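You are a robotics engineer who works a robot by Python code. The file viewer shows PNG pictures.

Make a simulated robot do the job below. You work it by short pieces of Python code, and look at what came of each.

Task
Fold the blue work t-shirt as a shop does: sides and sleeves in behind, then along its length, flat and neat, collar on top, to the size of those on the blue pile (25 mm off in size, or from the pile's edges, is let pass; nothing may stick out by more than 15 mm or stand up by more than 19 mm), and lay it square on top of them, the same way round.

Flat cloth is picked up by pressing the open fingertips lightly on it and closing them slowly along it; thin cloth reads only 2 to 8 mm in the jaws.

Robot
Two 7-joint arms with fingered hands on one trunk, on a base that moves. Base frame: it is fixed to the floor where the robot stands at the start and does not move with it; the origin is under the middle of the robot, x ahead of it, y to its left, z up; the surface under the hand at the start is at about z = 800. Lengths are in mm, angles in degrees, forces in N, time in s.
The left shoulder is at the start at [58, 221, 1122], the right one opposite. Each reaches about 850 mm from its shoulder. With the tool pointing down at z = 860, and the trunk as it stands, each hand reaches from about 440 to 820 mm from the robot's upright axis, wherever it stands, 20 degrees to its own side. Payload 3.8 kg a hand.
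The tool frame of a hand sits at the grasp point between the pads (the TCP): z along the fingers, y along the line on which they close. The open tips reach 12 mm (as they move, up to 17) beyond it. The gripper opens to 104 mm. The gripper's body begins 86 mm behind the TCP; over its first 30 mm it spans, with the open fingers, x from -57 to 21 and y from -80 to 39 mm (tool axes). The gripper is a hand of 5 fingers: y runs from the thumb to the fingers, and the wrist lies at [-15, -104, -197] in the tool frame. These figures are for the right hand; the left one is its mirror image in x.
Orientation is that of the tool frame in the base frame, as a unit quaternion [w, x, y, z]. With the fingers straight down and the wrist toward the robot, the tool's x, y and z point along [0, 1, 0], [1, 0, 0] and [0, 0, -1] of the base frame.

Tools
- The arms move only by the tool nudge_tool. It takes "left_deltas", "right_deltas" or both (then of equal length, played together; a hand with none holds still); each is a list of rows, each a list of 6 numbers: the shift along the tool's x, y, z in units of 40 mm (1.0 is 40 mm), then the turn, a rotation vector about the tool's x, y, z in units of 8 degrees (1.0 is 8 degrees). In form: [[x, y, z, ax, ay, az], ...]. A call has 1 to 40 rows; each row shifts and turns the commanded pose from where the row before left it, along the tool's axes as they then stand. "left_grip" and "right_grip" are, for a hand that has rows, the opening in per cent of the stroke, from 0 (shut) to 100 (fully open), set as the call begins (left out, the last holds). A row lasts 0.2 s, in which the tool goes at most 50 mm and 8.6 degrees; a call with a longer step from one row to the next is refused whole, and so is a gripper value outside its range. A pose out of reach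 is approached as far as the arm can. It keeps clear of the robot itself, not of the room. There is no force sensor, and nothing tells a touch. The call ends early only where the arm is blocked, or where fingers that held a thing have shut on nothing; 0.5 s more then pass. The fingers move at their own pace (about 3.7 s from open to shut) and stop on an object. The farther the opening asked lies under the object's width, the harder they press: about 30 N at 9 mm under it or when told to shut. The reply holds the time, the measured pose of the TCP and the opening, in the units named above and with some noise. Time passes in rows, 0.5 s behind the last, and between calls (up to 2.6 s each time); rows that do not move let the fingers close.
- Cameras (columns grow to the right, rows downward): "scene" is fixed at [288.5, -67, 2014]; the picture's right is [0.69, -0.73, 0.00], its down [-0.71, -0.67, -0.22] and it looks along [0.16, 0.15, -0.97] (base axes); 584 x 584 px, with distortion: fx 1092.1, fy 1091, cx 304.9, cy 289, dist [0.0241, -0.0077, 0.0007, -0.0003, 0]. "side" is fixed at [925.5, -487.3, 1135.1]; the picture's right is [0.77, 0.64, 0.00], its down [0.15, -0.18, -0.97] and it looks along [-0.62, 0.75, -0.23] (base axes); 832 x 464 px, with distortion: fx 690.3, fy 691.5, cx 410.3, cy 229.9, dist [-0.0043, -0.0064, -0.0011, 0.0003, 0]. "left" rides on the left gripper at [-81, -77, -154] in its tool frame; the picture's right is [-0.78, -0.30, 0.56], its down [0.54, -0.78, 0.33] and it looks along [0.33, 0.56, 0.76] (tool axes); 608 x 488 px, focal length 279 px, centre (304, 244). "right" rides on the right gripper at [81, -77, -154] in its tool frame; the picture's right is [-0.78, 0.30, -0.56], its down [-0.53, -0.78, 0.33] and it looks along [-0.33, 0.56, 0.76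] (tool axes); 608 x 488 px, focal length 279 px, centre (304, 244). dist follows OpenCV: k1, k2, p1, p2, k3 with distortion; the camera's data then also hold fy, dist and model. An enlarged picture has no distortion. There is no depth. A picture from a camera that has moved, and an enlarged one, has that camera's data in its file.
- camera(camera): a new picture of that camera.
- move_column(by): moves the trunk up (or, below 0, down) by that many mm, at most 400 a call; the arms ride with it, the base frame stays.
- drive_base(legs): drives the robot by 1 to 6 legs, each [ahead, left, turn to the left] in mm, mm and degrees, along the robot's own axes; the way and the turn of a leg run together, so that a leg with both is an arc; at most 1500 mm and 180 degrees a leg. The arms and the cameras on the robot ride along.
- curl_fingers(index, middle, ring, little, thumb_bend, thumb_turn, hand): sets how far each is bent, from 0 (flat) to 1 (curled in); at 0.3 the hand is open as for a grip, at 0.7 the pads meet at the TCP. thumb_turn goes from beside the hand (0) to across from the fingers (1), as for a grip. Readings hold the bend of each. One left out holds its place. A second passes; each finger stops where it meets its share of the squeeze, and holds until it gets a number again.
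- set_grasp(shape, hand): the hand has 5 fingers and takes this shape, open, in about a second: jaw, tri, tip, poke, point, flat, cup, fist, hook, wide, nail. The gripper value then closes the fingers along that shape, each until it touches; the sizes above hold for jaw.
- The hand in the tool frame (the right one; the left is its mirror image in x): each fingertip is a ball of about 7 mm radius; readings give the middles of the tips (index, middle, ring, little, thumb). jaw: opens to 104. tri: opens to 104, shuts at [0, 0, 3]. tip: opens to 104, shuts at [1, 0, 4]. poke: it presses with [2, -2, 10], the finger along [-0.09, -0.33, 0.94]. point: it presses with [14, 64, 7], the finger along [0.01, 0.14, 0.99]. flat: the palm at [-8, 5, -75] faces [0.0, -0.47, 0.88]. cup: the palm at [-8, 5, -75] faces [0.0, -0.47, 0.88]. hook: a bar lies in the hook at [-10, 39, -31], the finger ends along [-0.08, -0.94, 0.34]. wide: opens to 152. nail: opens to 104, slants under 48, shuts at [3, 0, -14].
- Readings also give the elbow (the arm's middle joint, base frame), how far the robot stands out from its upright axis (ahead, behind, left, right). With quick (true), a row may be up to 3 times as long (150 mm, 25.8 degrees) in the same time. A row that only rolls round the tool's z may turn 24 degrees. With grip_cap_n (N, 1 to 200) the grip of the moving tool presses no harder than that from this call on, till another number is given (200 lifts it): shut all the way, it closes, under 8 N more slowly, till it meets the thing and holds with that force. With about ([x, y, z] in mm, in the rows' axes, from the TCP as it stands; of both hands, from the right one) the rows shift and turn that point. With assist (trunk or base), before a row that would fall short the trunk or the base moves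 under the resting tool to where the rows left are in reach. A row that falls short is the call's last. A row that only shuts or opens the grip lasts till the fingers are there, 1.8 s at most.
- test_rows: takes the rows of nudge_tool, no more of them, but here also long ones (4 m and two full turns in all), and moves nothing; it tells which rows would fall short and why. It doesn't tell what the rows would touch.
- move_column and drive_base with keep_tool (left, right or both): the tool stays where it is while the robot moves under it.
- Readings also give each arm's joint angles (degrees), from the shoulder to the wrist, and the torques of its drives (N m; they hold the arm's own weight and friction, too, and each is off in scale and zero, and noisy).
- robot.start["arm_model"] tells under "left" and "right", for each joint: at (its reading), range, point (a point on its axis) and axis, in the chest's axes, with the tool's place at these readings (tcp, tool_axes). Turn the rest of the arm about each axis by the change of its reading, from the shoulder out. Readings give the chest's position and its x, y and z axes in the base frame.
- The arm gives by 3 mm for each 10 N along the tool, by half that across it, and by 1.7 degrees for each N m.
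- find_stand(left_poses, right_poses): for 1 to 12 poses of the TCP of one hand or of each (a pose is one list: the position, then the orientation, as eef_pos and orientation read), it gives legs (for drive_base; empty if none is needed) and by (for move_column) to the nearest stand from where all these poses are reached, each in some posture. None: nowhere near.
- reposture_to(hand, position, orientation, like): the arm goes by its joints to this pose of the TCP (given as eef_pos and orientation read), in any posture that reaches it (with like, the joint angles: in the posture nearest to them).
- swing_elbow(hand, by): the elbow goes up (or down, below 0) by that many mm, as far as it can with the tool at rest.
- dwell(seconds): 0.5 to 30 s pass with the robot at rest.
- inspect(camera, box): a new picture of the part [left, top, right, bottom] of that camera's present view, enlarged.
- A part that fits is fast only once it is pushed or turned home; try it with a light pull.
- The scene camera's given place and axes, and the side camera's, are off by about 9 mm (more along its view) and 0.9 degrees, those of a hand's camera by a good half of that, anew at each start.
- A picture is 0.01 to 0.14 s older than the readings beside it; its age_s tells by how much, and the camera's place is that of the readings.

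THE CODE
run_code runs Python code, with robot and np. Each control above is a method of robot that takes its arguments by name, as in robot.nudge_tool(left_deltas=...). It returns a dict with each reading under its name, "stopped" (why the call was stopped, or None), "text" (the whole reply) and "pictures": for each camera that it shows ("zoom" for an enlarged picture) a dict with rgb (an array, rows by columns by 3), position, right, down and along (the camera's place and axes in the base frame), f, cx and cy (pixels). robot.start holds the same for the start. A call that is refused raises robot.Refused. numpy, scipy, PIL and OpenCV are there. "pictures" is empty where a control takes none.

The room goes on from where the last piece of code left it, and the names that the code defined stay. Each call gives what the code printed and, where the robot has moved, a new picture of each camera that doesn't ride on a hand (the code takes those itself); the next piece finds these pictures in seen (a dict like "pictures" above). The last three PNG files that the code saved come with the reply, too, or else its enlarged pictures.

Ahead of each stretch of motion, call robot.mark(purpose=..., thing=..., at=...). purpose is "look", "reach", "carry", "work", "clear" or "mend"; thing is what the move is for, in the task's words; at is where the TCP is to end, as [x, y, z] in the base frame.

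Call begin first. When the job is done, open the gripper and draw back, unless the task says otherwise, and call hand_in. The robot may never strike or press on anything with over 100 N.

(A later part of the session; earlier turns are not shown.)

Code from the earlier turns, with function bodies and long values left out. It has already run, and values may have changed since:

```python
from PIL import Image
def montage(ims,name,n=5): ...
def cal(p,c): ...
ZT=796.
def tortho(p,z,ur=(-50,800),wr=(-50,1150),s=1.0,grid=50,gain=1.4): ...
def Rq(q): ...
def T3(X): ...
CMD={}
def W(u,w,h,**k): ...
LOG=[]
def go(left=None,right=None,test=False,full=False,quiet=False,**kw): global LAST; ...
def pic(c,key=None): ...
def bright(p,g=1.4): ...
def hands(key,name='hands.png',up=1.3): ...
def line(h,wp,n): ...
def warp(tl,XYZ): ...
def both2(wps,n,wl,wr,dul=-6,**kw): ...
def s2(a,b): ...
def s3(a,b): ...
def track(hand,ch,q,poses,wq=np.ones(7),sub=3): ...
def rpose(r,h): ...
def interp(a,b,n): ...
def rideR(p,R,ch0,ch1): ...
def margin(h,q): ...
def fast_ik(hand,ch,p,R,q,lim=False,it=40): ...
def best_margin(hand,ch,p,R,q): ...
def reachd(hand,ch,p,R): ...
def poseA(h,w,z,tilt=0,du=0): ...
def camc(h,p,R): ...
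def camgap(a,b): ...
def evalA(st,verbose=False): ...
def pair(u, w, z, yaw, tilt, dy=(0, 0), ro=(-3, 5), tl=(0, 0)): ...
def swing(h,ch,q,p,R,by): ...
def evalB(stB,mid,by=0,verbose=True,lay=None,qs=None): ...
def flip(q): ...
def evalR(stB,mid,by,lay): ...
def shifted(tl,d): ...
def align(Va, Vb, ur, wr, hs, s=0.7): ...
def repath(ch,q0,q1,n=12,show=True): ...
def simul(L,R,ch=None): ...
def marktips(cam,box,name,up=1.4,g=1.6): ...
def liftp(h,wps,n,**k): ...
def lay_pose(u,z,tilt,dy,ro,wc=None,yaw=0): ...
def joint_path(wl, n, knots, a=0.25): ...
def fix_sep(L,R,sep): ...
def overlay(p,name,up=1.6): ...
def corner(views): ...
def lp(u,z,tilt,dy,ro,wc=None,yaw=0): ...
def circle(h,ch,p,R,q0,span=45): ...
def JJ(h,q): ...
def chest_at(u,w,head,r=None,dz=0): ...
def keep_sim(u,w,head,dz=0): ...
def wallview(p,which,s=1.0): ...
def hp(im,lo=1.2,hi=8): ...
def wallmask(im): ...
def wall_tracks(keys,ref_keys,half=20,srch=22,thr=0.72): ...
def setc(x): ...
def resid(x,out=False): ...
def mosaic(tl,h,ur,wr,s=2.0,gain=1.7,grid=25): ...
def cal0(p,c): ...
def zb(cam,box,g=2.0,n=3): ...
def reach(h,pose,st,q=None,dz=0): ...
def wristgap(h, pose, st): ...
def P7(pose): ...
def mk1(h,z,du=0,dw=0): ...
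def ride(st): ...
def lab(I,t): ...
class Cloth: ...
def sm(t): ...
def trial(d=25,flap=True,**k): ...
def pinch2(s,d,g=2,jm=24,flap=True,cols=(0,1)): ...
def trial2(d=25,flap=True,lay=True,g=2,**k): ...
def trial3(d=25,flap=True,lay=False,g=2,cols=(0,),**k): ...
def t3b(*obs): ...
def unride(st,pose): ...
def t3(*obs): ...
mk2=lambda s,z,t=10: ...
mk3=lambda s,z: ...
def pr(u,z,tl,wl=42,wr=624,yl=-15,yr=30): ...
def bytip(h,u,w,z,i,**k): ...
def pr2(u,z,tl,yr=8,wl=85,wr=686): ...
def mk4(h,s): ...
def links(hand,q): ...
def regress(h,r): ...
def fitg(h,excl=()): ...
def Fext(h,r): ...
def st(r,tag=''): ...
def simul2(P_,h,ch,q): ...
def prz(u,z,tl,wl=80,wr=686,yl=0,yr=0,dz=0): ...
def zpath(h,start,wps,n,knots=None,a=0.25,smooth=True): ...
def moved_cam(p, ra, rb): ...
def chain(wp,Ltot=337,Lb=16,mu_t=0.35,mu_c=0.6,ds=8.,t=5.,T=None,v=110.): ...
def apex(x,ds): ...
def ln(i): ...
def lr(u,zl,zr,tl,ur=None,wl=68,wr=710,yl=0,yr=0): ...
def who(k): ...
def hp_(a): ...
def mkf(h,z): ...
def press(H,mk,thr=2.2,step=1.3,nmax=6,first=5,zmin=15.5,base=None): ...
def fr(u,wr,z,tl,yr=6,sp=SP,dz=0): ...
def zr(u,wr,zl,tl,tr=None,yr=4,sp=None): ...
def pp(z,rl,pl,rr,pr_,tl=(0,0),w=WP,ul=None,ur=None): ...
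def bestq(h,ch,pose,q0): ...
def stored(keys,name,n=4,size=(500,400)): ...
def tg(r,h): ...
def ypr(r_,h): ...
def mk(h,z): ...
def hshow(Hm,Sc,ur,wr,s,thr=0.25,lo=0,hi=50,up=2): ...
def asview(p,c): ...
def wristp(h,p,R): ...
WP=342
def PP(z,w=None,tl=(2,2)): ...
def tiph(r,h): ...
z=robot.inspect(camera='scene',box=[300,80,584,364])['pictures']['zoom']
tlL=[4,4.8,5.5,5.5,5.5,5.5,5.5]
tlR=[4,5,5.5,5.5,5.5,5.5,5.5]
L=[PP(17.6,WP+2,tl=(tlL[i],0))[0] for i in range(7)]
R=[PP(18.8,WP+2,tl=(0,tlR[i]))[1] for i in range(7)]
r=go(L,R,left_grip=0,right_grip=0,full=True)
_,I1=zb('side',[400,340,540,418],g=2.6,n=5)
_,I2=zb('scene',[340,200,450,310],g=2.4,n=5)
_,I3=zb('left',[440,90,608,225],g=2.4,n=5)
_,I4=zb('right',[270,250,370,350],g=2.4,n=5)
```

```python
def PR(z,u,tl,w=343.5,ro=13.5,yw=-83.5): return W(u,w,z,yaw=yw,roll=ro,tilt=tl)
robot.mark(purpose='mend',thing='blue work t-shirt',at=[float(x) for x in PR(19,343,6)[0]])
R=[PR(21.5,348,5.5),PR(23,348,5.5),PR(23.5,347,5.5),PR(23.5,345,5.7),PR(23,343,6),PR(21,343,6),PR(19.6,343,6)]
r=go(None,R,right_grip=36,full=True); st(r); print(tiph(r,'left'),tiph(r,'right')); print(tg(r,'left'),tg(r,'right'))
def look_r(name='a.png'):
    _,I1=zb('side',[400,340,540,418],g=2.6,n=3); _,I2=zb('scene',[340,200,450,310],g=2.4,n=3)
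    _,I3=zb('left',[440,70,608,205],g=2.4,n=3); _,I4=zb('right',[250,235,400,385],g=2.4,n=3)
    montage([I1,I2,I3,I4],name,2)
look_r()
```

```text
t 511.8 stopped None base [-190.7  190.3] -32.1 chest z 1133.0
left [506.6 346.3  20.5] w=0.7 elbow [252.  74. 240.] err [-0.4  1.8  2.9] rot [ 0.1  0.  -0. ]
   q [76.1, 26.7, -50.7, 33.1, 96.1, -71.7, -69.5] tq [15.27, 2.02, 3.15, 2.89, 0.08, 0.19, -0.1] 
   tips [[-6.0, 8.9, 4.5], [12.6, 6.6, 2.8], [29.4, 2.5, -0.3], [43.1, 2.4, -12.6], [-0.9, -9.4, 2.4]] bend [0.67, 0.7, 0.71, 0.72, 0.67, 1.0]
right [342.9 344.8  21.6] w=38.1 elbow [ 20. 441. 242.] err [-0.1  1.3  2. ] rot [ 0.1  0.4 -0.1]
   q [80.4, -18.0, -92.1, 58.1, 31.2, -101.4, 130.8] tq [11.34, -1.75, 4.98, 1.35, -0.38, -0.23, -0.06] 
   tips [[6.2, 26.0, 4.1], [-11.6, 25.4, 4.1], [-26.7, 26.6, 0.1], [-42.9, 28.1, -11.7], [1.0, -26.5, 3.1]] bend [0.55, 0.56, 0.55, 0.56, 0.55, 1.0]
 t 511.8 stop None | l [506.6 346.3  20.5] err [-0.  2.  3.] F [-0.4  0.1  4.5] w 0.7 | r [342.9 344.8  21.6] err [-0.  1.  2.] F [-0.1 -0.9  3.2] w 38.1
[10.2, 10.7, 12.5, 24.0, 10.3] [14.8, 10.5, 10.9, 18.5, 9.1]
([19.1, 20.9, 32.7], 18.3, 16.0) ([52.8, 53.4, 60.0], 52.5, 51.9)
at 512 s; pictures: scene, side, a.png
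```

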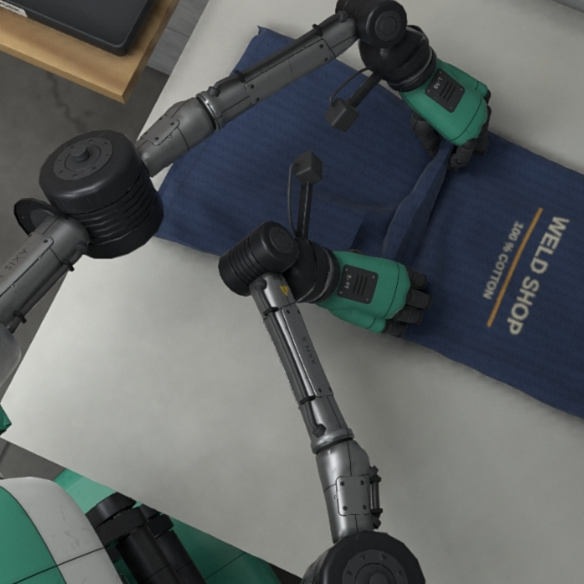

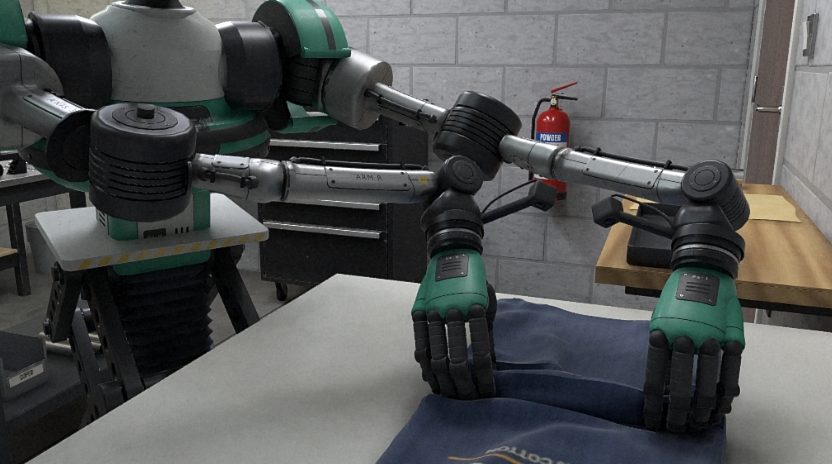

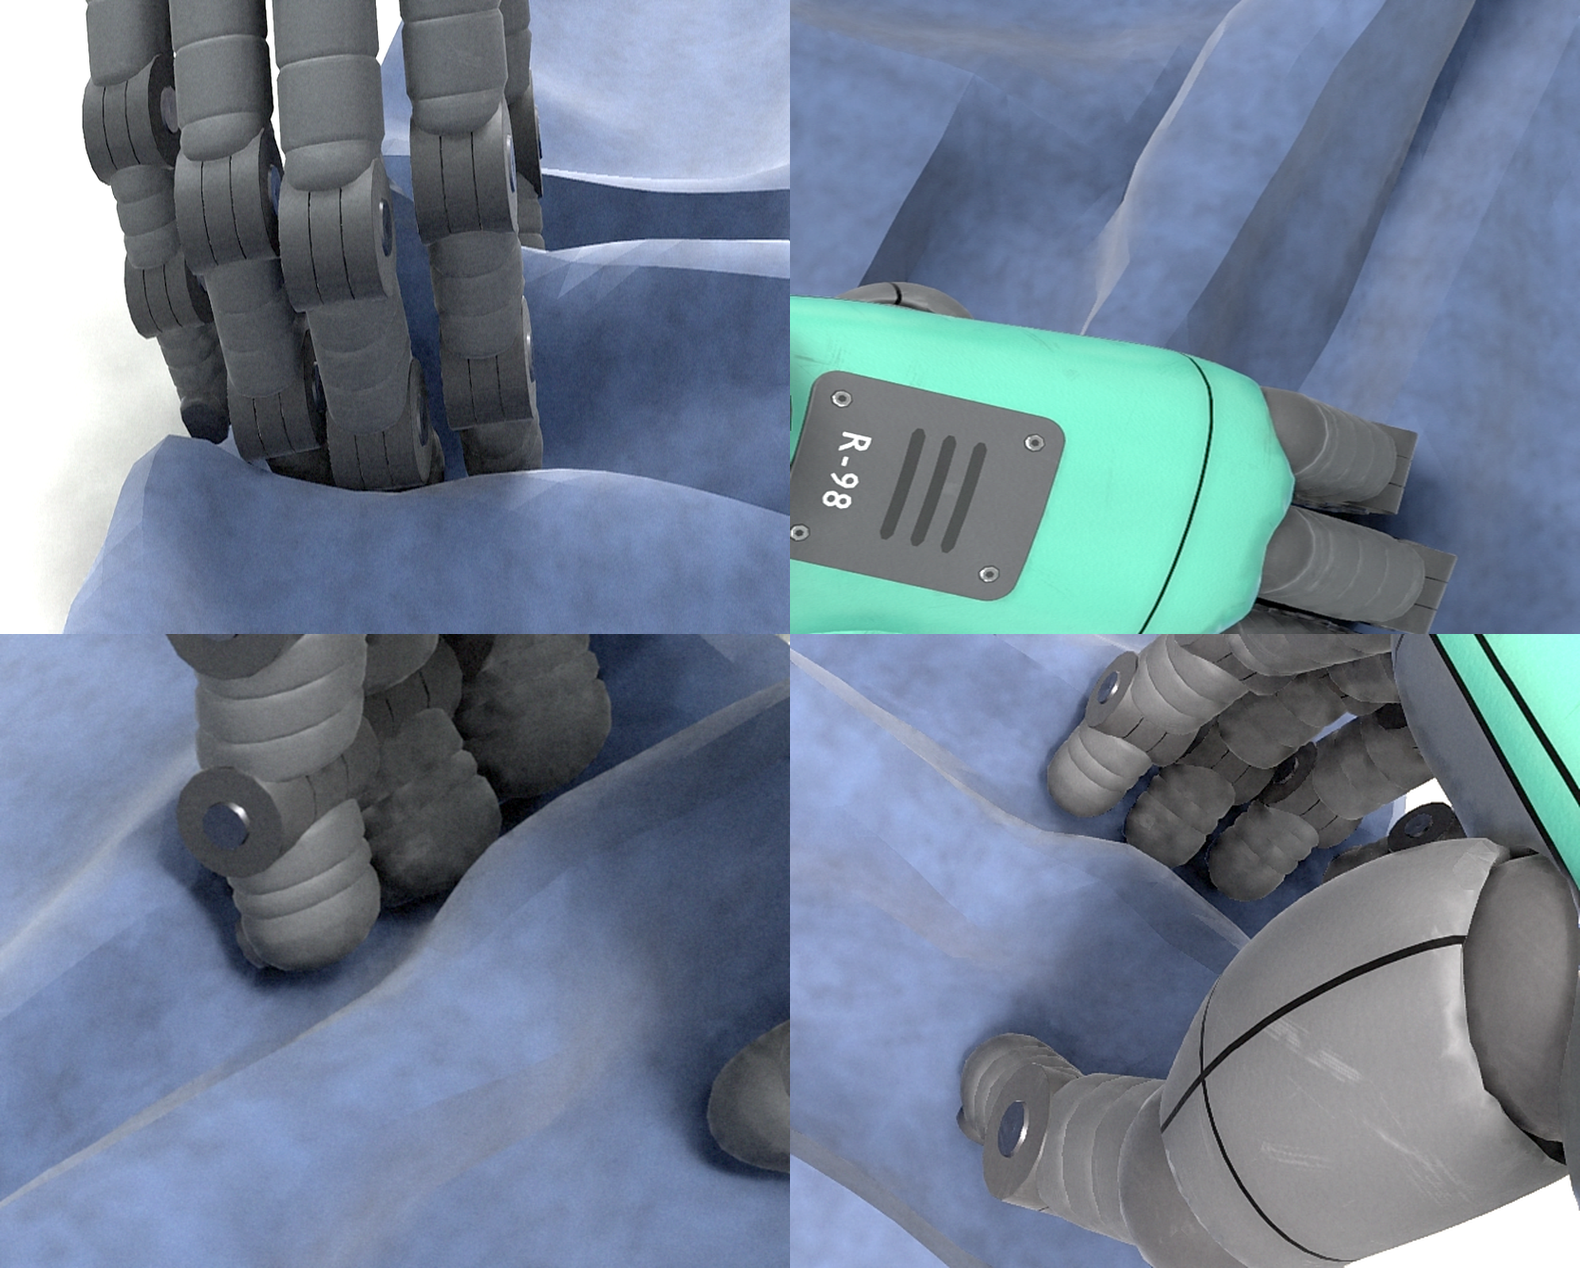

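```python
tls=[5,5.2,6,7.2,8.5,9.5,10,10,10,10]
R=[PR(18.6,343,t) for t in tls]
r=go(None,R,right_grip=0,full=True); st(r); print(tiph(r,'left'),tiph(r,'right')); print(tg(r,'left'),tg(r,'right'))
look_r()
tortho(cal(pic('scene','k2'),'scene'),ZT+8,ur=(200,660),wr=(-20,680),s=1.8).save('c.png')
```

```text
t 514.4 stopped None base [-190.7  190.3] -32.1 chest z 1132.8
left [506.3 346.3  20.6] w=0.6 elbow [252.  74. 240.] err [-0.7  1.8  3. ] rot [ 0.1  0.  -0. ]
   q [76.1, 26.7, -50.7, 33.1, 96.1, -71.7, -69.5] tq [15.31, 2.59, 3.19, 3.18, 0.13, 0.17, -0.1] 
   tips [[-6.0, 8.9, 4.5], [12.6, 6.6, 2.8], [29.1, 1.2, 0.0], [43.1, 2.4, -12.6], [-0.9, -9.4, 2.4]] bend [0.67, 0.7, 0.71, 0.72, 0.67, 1.0]
right [342.5 345.1  22. ] w=0.0 elbow [ 20. 429. 242.] err [-0.5  1.6  3.4] rot [-0.1  0.2 -0.1]
   q [80.3, -20.3, -94.3, 55.5, 29.3, -102.7, 130.7] tq [9.38, -2.18, 4.53, 1.58, 0.05, -0.03, -0.03] 
   tips [[6.2, 3.3, 4.6], [-8.7, 2.3, 4.2], [-27.3, -1.1, -0.7], [-42.5, 1.9, -11.8], [1.3, -13.6, 4.4]] bend [0.68, 0.71, 0.72, 0.72, 0.68, 1.0]
 t 514.4 stop None | l [506.3 346.3  20.6] err [-1.  2.  3.] F [-0.3  0.4  3.8] w 0.6 | r [342.5 345.1  22. ] err [-0.  2.  3.] F [0.2 0.2 5.5] w 0.0
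[10.3, 10.8, 12.2, 24.1, 10.4] [12.6, 9.4, 9.1, 16.7, 8.7]
([19.1, 20.9, 31.9], 18.3, 16.0) ([17.6, 18.8, 31.6], 16.9, 15.9)
at 515 s; pictures: scene, side, a.png, c.png
```

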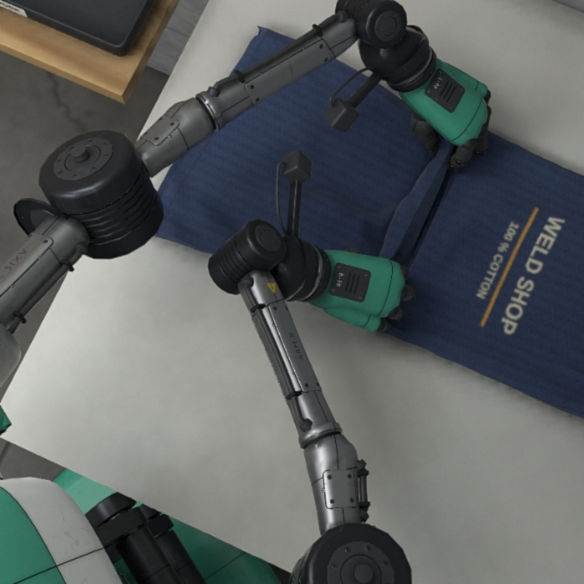

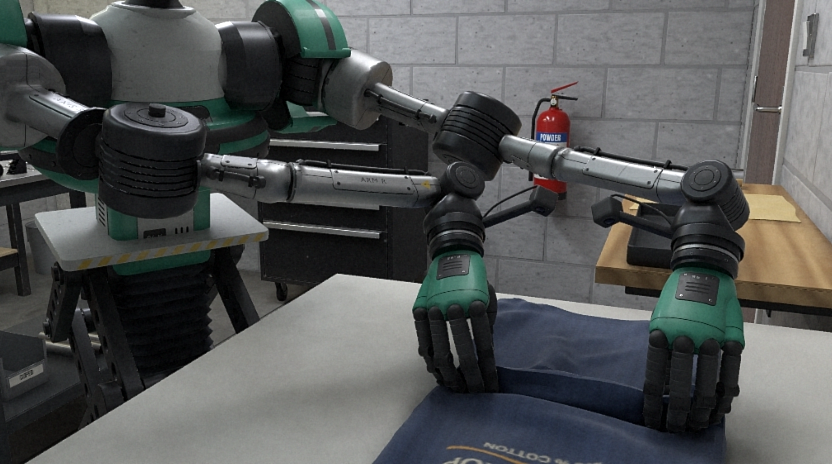

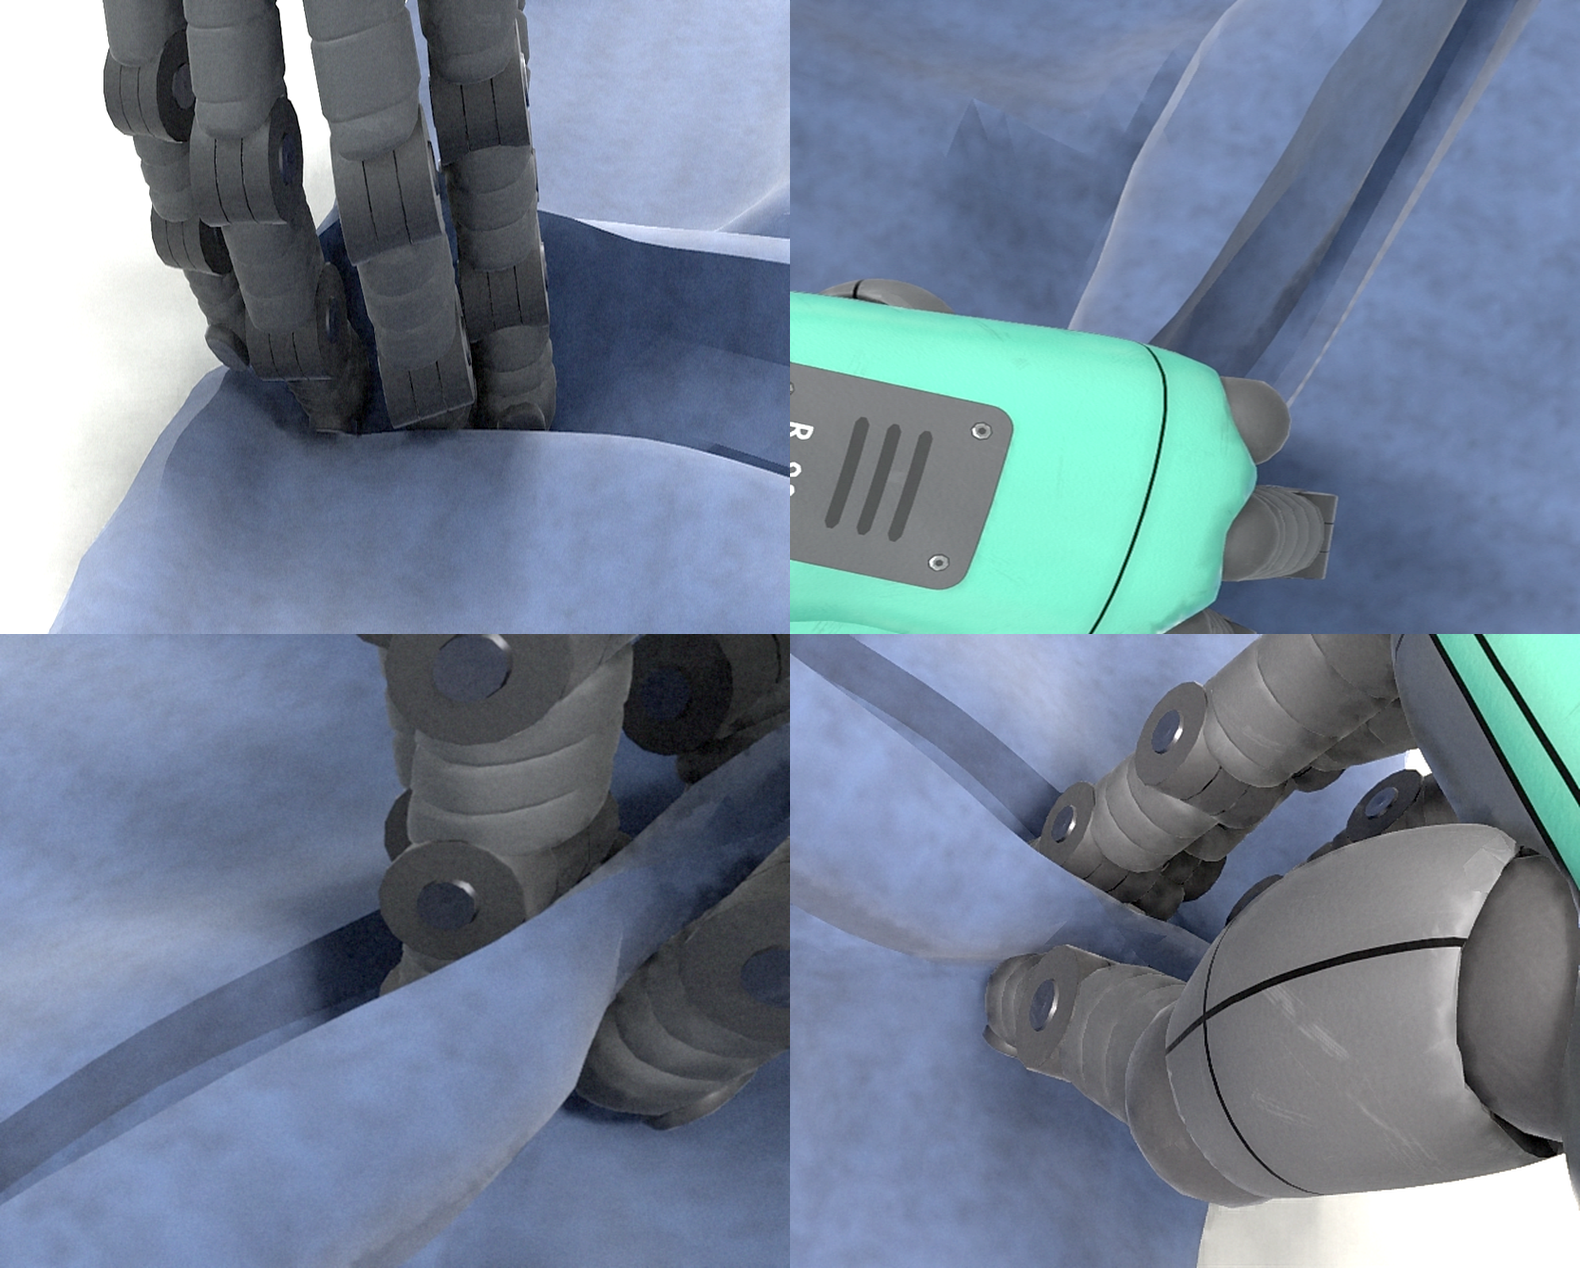

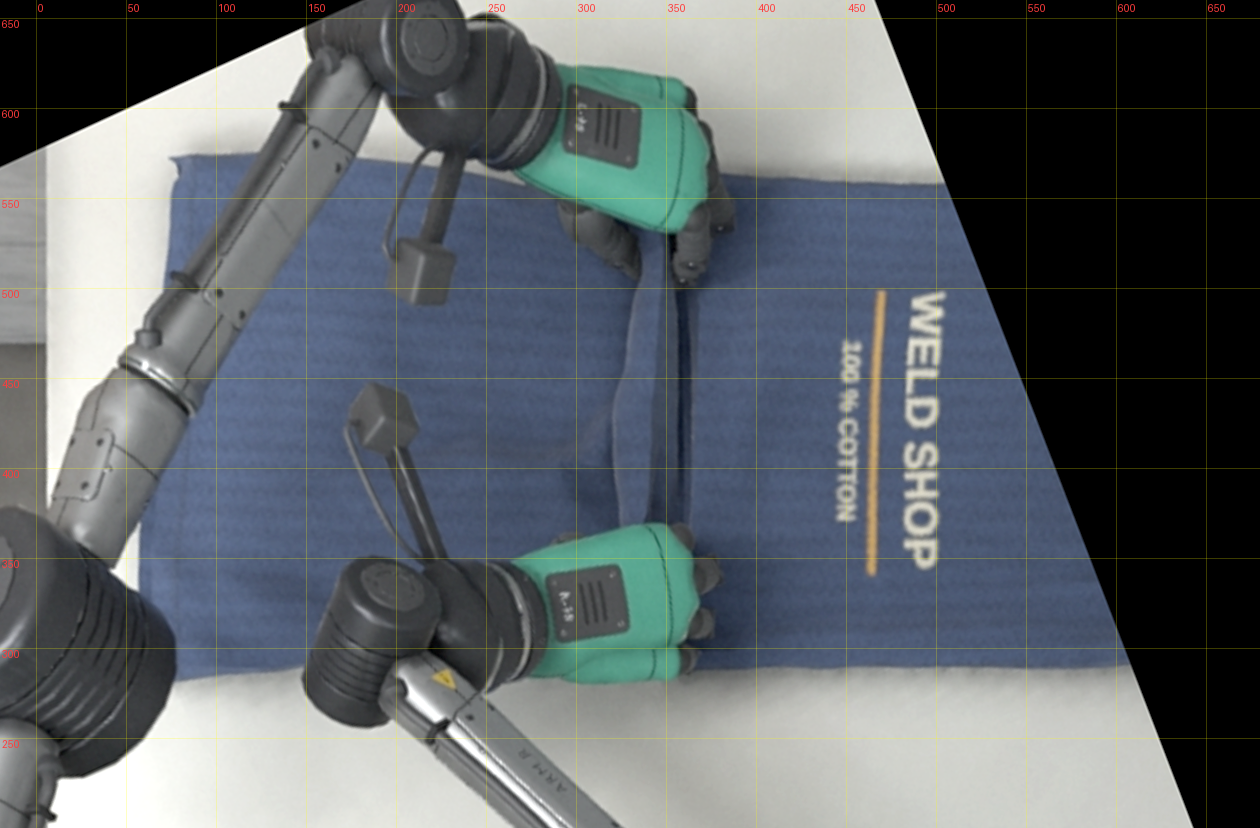

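```python
HALF=82.0; WC=926
def pr(u,w,z,yaw,tilt,dy=(-4.5,6.5),ro=(-3,13.5),tl=(0,0)): return pair(u,w,z,yaw,tilt,dy,ro,tl)
cur=pr(425,344,18,-89.7,5.5,tl=(0,4.5)); print([T3(cur[h][0]) for h in cur],[T3(CMD[h][0]) for h in cur])
def outer(p,R):
    pts=np.array([[-62,-104,-197],[-57,-20,-100],[-51,10,-12],[-55,30,-60]])
    return [round(float(T3(p+R@q)[1])) for q in pts]
for i in (41,42,43,44,45): print(i,outer(np.array(LOG[i]['right_eef_pos']),Rq(LOG[i]['right_orientation'])),T3(np.array(LOG[i]['right_elbow'])))
LAY=[(612,400,46),(560,300,36),(460,205,24),(380,135,17),(314,72,15)]
for ST2 in [(-186,641,-10),(-186,641,-13),(-186,660,-13),(-186,660,-10)]:
    ch=chest_at(*ST2); print(ST2)
    for u,z,t in LAY:
        P=pr(u,WC,z,0,t,dy=(-11,-6),ro=(-8,10))
        ql,el,e1=bestq('left',ch,P['left'],np.array([86,13,-65,79,28,-70,58.]))
        o=track('right',ch,np.array([61,20,-13,83,17,-74,7.]),[P['right']]*3)[-1]
        print('  ',u,z,'gap %.0f'%camgap(P['left'],P['right']),'wg %.0f %.0f'%(wristgap('left',P['left'],ST2),wristgap('right',P['right'],ST2)),outer(*P['right']),'L',ql.round(),'R',o[0].round(),'%.1f'%o[1],o[2].round())
```

```text
[array([507. , 343.6,  18. ]), array([343. , 344.4,  18. ])] [array([507. , 344.5,  17.6]), array([343. , 343.5,  18.6])]
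41 [1049, 1067, 1076, 1076] [  45.5 1001.1  177. ]
42 [1055, 1070, 1076, 1077] [ -8.5 991.9 114. ]
43 [1056, 1070, 1076, 1078] [-96.1 994.9  72. ]
44 [1060, 1073, 1079, 1081] [-107.9  995.    68.9]
45 [1063, 1075, 1080, 1082] [-104.1 1005.6   75.3]
(-186, 641, -10)
   612 400 gap 65 wg 617 604 [1081, 1073, 1060, 1071] L [112.  -9. -90.  27.  37. -33.  64.] R [ 91.  10.  -8.  40.  35. -40. -13.] 0.3 [109. 963. 316.]
   560 300 gap 64 wg 577 558 [1083, 1074, 1061, 1072] L [107.   4. -90.  56.  33. -48.  75.] R [ 72.  15.  -8.  64.  31. -53.  -3.] 0.0 [ 81. 982. 226.]
   460 205 gap 62 wg 516 483 [1085, 1075, 1061, 1073] L [101.  11. -91.  79.  34. -64.  83.] R [ 51.  21.  -4.  90.  32. -69.   4.] 0.1 [  16. 1002.  147.]
   380 135 gap 61 wg 475 428 [1087, 1076, 1061, 1074] L [ 93.  13. -90.  92.  31. -73.  89.] R [ 35.  24.   1. 105.  34. -74.   6.] 0.2 [ -51. 1010.  103.]
   314 72 gap 60 wg 445 384 [1087, 1077, 1061, 1074] L [ 85.  13. -92. 100.  23. -79.  95.] R [ 17.  26.   7. 115.  36. -70.   5.] 0.1 [-129. 1007.   75.]
(-186, 641, -13)
   612 400 gap 65 wg 606 615 [1081, 1073, 1060, 1071] L [112.   0. -89.  38.  33. -38.  69.] R [ 96.   6.  -9.  30.  38. -36. -18.] 0.0 [ 99. 957. 342.]
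   560 300 gap 64 wg 565 569 [1083, 1074, 1061, 1072] L [106.  10. -90.  61.  31. -51.  76.] R [ 75.  11. -10.  60.  31. -51.  -4.] 0.2 [ 75. 979. 237.]
   460 205 gap 62 wg 504 494 [1085, 1075, 1061, 1073] L [100.  16. -90.  83.  33. -66.  84.] R [ 54.  18.  -7.  86.  31. -68.   3.] 0.1 [  13. 1000.  153.]
   380 135 gap 61 wg 463 438 [1087, 1076, 1061, 1074] L [ 95.  17. -92.  95.  32. -74.  91.] R [ 38.  22.  -3. 102.  33. -74.   5.] 0.1 [ -53. 1008.  106.]
   314 72 gap 60 wg 434 394 [1087, 1077, 1061, 1074] L [  96.   15. -102.  103.   29.  -77.  105.] R [ 20.  25.   2. 113.  35. -70.   5.] 0.3 [-130. 1006.   76.]
(-186, 660, -13)
   612 400 gap 65 wg 596 610 [1081, 1073, 1060, 1071] L [112.   5. -89.  45.  31. -40.  70.] R [ 94.   5. -10.  34.  34. -37. -12.] 0.0 [101. 971. 330.]
   560 300 gap 64 wg 554 563 [1083, 1074, 1061, 1072] L [106.  14. -89.  65.  31. -51.  76.] R [ 74.  10. -11.  62.  29. -52.  -2.] 0.0 [ 76. 992. 232.]
   460 205 gap 62 wg 492 487 [1085, 1075, 1061, 1073] L [100.  20. -90.  87.  33. -66.  83.] R [ 53.  16.  -8.  88.  29. -68.   5.] 0.0 [  14. 1012.  149.]
   380 135 gap 61 wg 450 431 [1087, 1076, 1061, 1074] L [101.  20. -98.  99.  35. -71.  96.] R [ 37.  21.  -4. 104.  31. -74.   8.] 0.3 [ -52. 1021.  103.]
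   314 72 gap 60 wg 420 386 [1087, 1077, 1061, 1074] L [ 100.   18. -107.  106.   31.  -75.  109.] R [ 20.  24.   0. 115.  33. -70.   7.] 0.0 [-130. 1019.   73.]
(-186, 660, -10)
   612 400 gap 65 wg 607 599 [1081, 1073, 1060, 1071] L [112.  -2. -89.  37.  35. -36.  67.] R [ 89.   9.  -9.  43.  32. -40.  -9.] 0.0 [110. 976. 308.]
   560 300 gap 64 wg 566 552 [1083, 1074, 1061, 1072] L [106.   8. -90.  61.  32. -49.  75.] R [ 71.  13.  -9.  66.  28. -54.  -1.] 0.1 [ 82. 994. 221.]
   460 205 gap 62 wg 504 476 [1085, 1075, 1061, 1073] L [101.  15. -90.  83.  33. -64.  82.] R [ 51.  19.  -5.  92.  29. -69.   6.] 0.0 [  18. 1015.  143.]
   380 135 gap 61 wg 461 420 [1087, 1076, 1061, 1074] L [ 93.  17. -90.  96.  30. -73.  88.] R [ 34.  23.  -1. 106.  32. -75.   8.] 0.3 [ -50. 1023.   99.]
   314 72 gap 60 wg 430 376 [1087, 1077, 1061, 1074] L [  93.   15. -101.  104.   28.  -76.  102.] R [ 16.  25.   5. 117.  33. -71.   7.] 0.1 [-129. 1020.   72.]
at 515 s; pictures: none, as the robot has not moved
```

```python
ST2=(-186,645,-11.5)
def blend(s): return dict(dy=(-4.5-6.5*s,6.5-12.5*s),ro=(-3-5*s,13.5-3.5*s))
W1=pr(425,350,48,-89.7,9,tl=(0,3))
W2=pr(428,440,200,-89,26,**blend(0.15))
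W3=pr(436,530,355,-80,42,**blend(0.3))
PL=pr(610,WC,400,0,46,**blend(1))
W5={h:unride(ST2,PL[h]) for h in PL}; print([T3(W5[h][0]) for h in W5])
W4=pr(462,630,392,-50,45,**blend(0.65))
L1,R1=joint_path([W1],4,[0,1],a=0.3)
L2=zpath('left',L1[-1],[W2['left'],W3['left']],22,knots=[0,0.5,1]); R2=zpath('right',R1[-1],[W2['right'],W3['right']],22,knots=[0,0.5,1])
L3=zpath('left',L2[-1],[W4['left'],W5['left']],20,knots=[0,0.5,1]); R3=zpath('right',R2[-1],[W4['right'],W5['right']],20,knots=[0,0.5,1])
o=simul(L1+L2+L3,R1+R2+R3)
for h in o: print(np.array([np.r_[x[0],x[1],x[2]] for x in o[h]])[::4].round().astype(int))
print([round(camgap(a,b)) for a,b in zip(L1+L2+L3,R1+R2+R3)])
print([round(np.linalg.norm(a[0]-b[0])) for a,b in zip(L1+L2+L3,R1+R2+R3)])
t=go(L1+L2+L3[1::2],R1+R2+R3[1::2],test=True)
```

```text
[array([484.3, 656.8, 400. ]), array([426.6, 810.3, 400. ])]
left max err 5.8 min margin 11 end q [105.  -3. -69.  37.  20. -40.  59.] elbow [195. 221. 370.] max elbow w 221
right max err 0.8 min margin 3 end q [ 117.   24. -106.   37.  109.  -14.    4.] elbow [-80. 626. 407.] max elbow w 627
[[ 76  27 -50  33  97 -72 -70   0 251  72 241]
 [ 76  29 -49  37  98 -72 -68   0 253  62 243]
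 [ 80  27 -47  36 100 -73 -67   0 256  75 258]
 [ 86  22 -44  28 103 -74 -68   0 256 103 288]
 [ 94  16 -41  18 105 -73 -69   0 250 133 327]
 [ 99  13 -39  17 107 -68 -66   3 244 145 350]
 [102  10 -37  14 108 -64 -65   6 238 156 370]
 [103   9 -37  14 106 -60 -62   4 235 160 373]
 [ 98  13 -45  34  96 -42 -38   0 245 145 345]
 [100  15 -60  45  73 -29   0   0 246 142 348]
 [103   8 -67  46  37 -33  41   0 230 174 359]
 [105  -3 -68  37  20 -40  58   0 198 219 369]]
[[  77  -20  -90   56   23 -104  128    1   16  427  231]
 [  85  -20  -96   58   34 -105  131    0   25  436  264]
 [  98  -18 -104   63   48 -105  133    0   30  451  319]
 [ 111  -15 -110   67   57 -105  132    0   24  464  378]
 [ 120  -10 -111   71   57 -105  126    0   10  481  421]
 [ 127   -5 -113   75   54 -102  119    0  -12  502  456]
 [ 132   -1 -114   76   51  -98  114    0  -29  514  477]
 [ 133    4 -115   78   49  -92  112    0  -42  533  481]
 [ 134   14 -118   80   42  -72  106    0  -75  578  482]
 [ 132   23 -119   75   38  -50   99    0 -102  612  468]
 [ 128   26 -121   61   45  -24   85    0 -106  627  450]
 [ 118   24 -110   39  107  -13    9    0  -83  626  412]]
[65, 65, 65, 65, 65, 66, 66, 67, 67, 68, 69, 69, 69, 70, 70, 71, 71, 71, 71, 72, 72, 72, 72, 72, 72, 72, 72, 72, 71, 71, 70, 70, 69, 69, 68, 68, 67, 67, 67, 66, 66, 65, 65, 65, 65, 65]
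[164, 164, 164, 164, 164, 164, 164, 164, 164, 164, 164, 164, 164, 164, 164, 164, 164, 164, 164, 164, 164, 164, 164, 164, 164, 164, 164, 164, 164, 164, 164, 164, 164, 164, 164, 164, 164, 164, 164, 164, 164, 164, 164, 164, 164, 164]
left hand would fall short: row 22, 24 (row 22: the arm is stretched; short by 19.0 mm and 2.0 degrees; another posture of the arm reaches the last pose; with assist the robot looks for a place from which the rows are in reach)
left fingertips at the last pose, as now bent (base frame): [[813.0, -198.0, 1198.0], [815.0, -180.0, 1196.0], [815.0, -162.0, 1193.0], [813.0, -146.0, 1201.0], [800.0, -189.0, 1187.0]]
right fingertips at the last pose, as now bent (base frame): [[807.0, -347.0, 1195.0], [806.0, -361.0, 1194.0], [799.0, -380.0, 1192.0], [793.0, -396.0, 1200.0], [795.0, -351.0, 1183.0]]
at 515 s; pictures: scene, side
```

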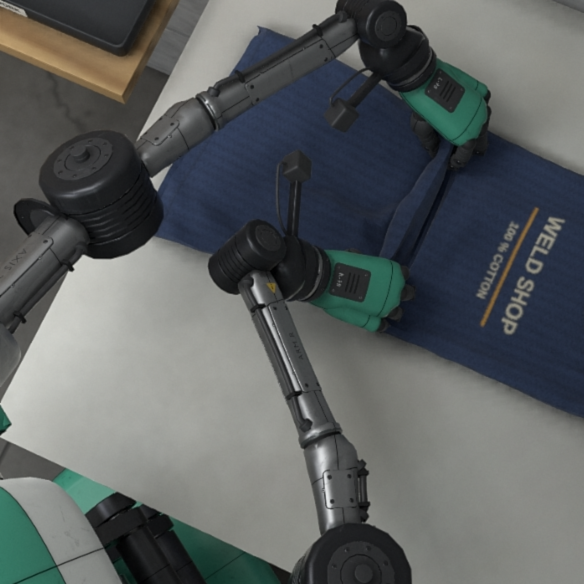

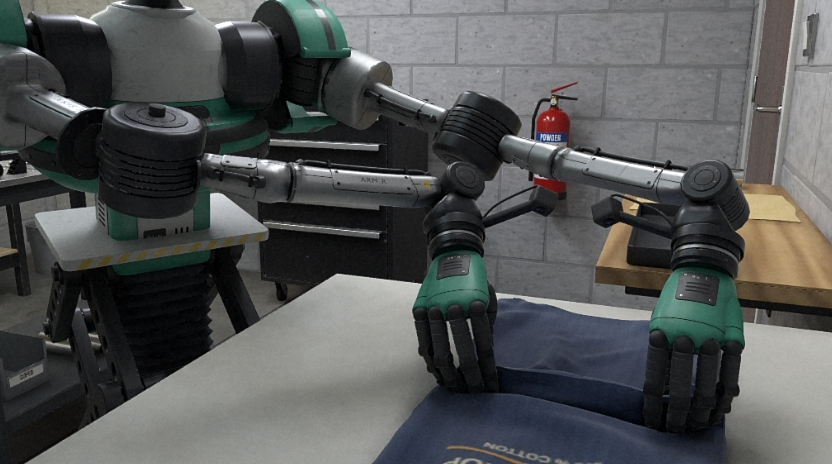

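```python
robot.mark(purpose='carry',thing='blue work t-shirt',at=[float(x) for x in pr(314,WC,72,0,15,**blend(1))['right'][0]])
W1=pr(424,352,56,-89.7,10,tl=(0,2))
L1,R1=joint_path([W1],5,[0,1],a=0.3)
r=go(L1,R1); st(r); print(tg(r,'left'),tg(r,'right'))
W2=pr(418,432,200,-87,26,**blend(0.1))
W3=pr(420,520,355,-76,42,**blend(0.25))
L2,R2=joint_path([W2,W3],24,[0,0.5,1])
o=simul(L2,R2); t=go(L2,R2,test=True)
hands('k3')
```

```text
t 516.7 stopped None base [-190.7  190.3] -32.1 chest z 1132.0
left [505.1 352.7  55.2] w=0.6 elbow [254.  56. 240.] err [-0.9  1.1 -0.8] rot [0.5 0.  0. ]
right [342.5 354.1  55.8] w=0.0 elbow [ 24. 443. 259.] err [ 0.5  1.7 -0.2] rot [0.2 0.  0.1]
 t 516.7 stop None | l [505.1 352.7  55.2] err [-1.  1. -1.] F [-0.4 -0.2 -0.9] w 0.6 | r [342.5 354.1  55.8] err [ 0.  2. -0.] F [ 0.4  0.4 -0.9] w 0.0
([19.1, 20.9, 31.6], 18.3, 16.0) ([17.6, 19.0, 30.6], 16.9, 16.6)
left max err 0.2 min margin 39 end q [ 90.  22. -38.  47. 102. -56. -45.] elbow [261. 100. 307.] max elbow w 100
right max err 0.7 min margin 5 end q [ 133.    6. -112.   86.   48.  -98.  114.] elbow [-46. 542. 482.] max elbow w 542
every row is in reach
left fingertips at the last pose, as now bent (base frame): [[768.0, -47.0, 1153.0], [783.0, -37.0, 1151.0], [795.0, -25.0, 1149.0], [807.0, -13.0, 1159.0], [766.0, -32.0, 1143.0]]
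right fingertips at the last pose, as now bent (base frame): [[641.0, -125.0, 1151.0], [630.0, -134.0, 1148.0], [612.0, -142.0, 1146.0], [597.0, -151.0, 1154.0], [629.0, -118.0, 1139.0]]
at 517 s; pictures: scene, side, hands.png
```

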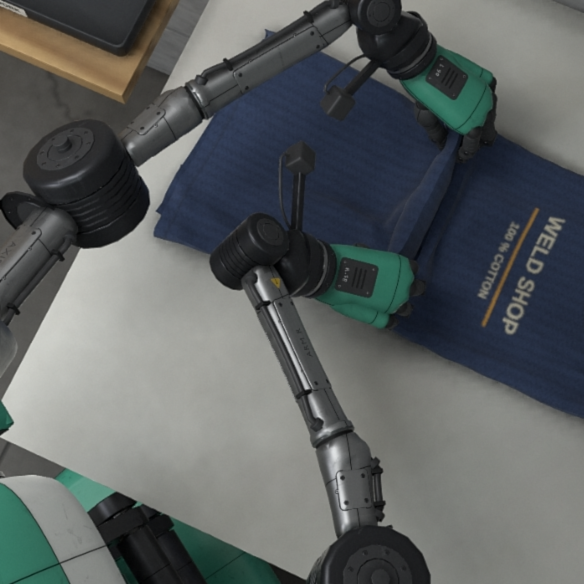

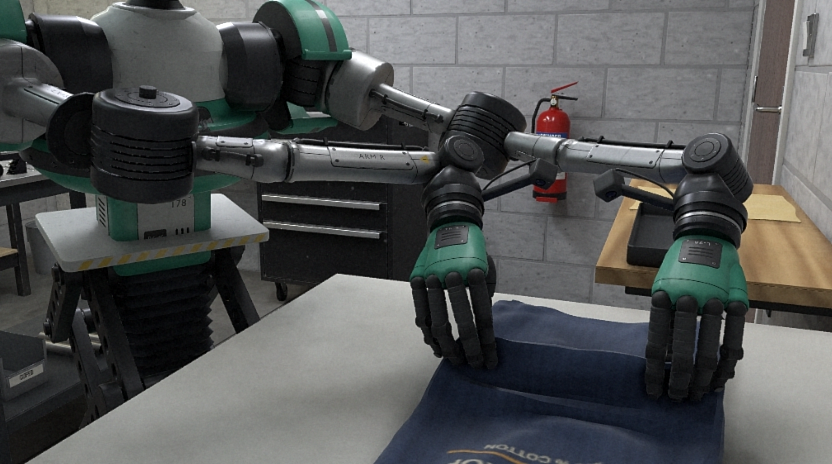

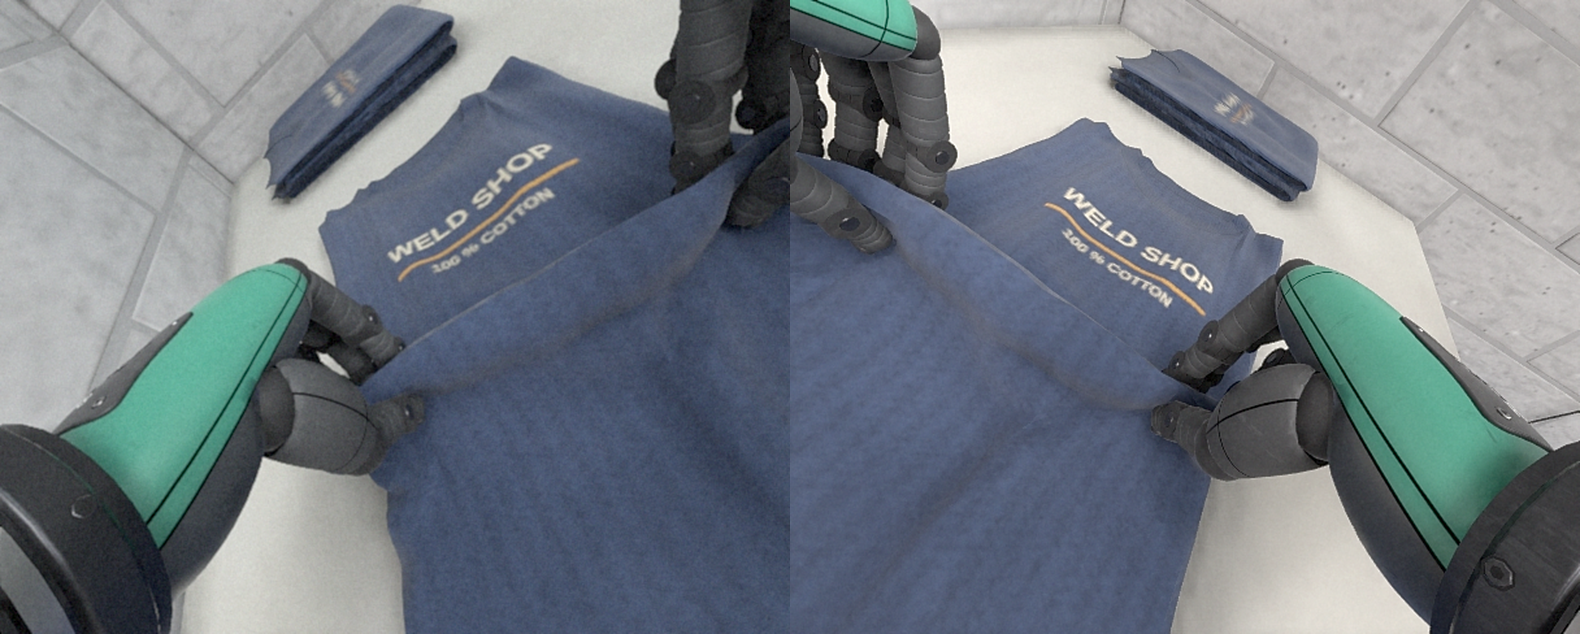

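```python
L2,R2=joint_path([W2],13,[0,1],a=0.3)
r=go(L2,R2); st(r); print(tg(r,'left'),tg(r,'right'))
hands('k4'); pd_=pic('side','k4'); pic('scene','k4')
bright(pd_,1.6).resize((1664,928),Image.LANCZOS).save('a.png')
```

```text
t 520.0 stopped None base [-190.7  190.3] -32.1 chest z 1132.4
left [499.4 429.6 198.4] w=0.4 elbow [261.  75. 273.] err [-0.5  1.9 -1.6] rot [0.3 0.  0. ]
right [336.2 438.1 199.7] w=0.0 elbow [ 19. 505. 341.] err [ 0.1  1.8 -0.3] rot [ 0.  -0.1  0. ]
 t 520.0 stop None | l [499.4 429.6 198.4] err [-0.  2. -2.] F [-0.  -0.  -1.1] w 0.4 | r [336.2 438.1 199.7] err [ 0.  2. -0.] F [ 0.5  0.1 -1. ] w 0.0
([19.8, 21.0, 31.9], 19.2, 15.5) ([17.9, 18.8, 31.4], 17.6, 15.4)
at 522 s; pictures: scene, side, hands.png, a.png
```

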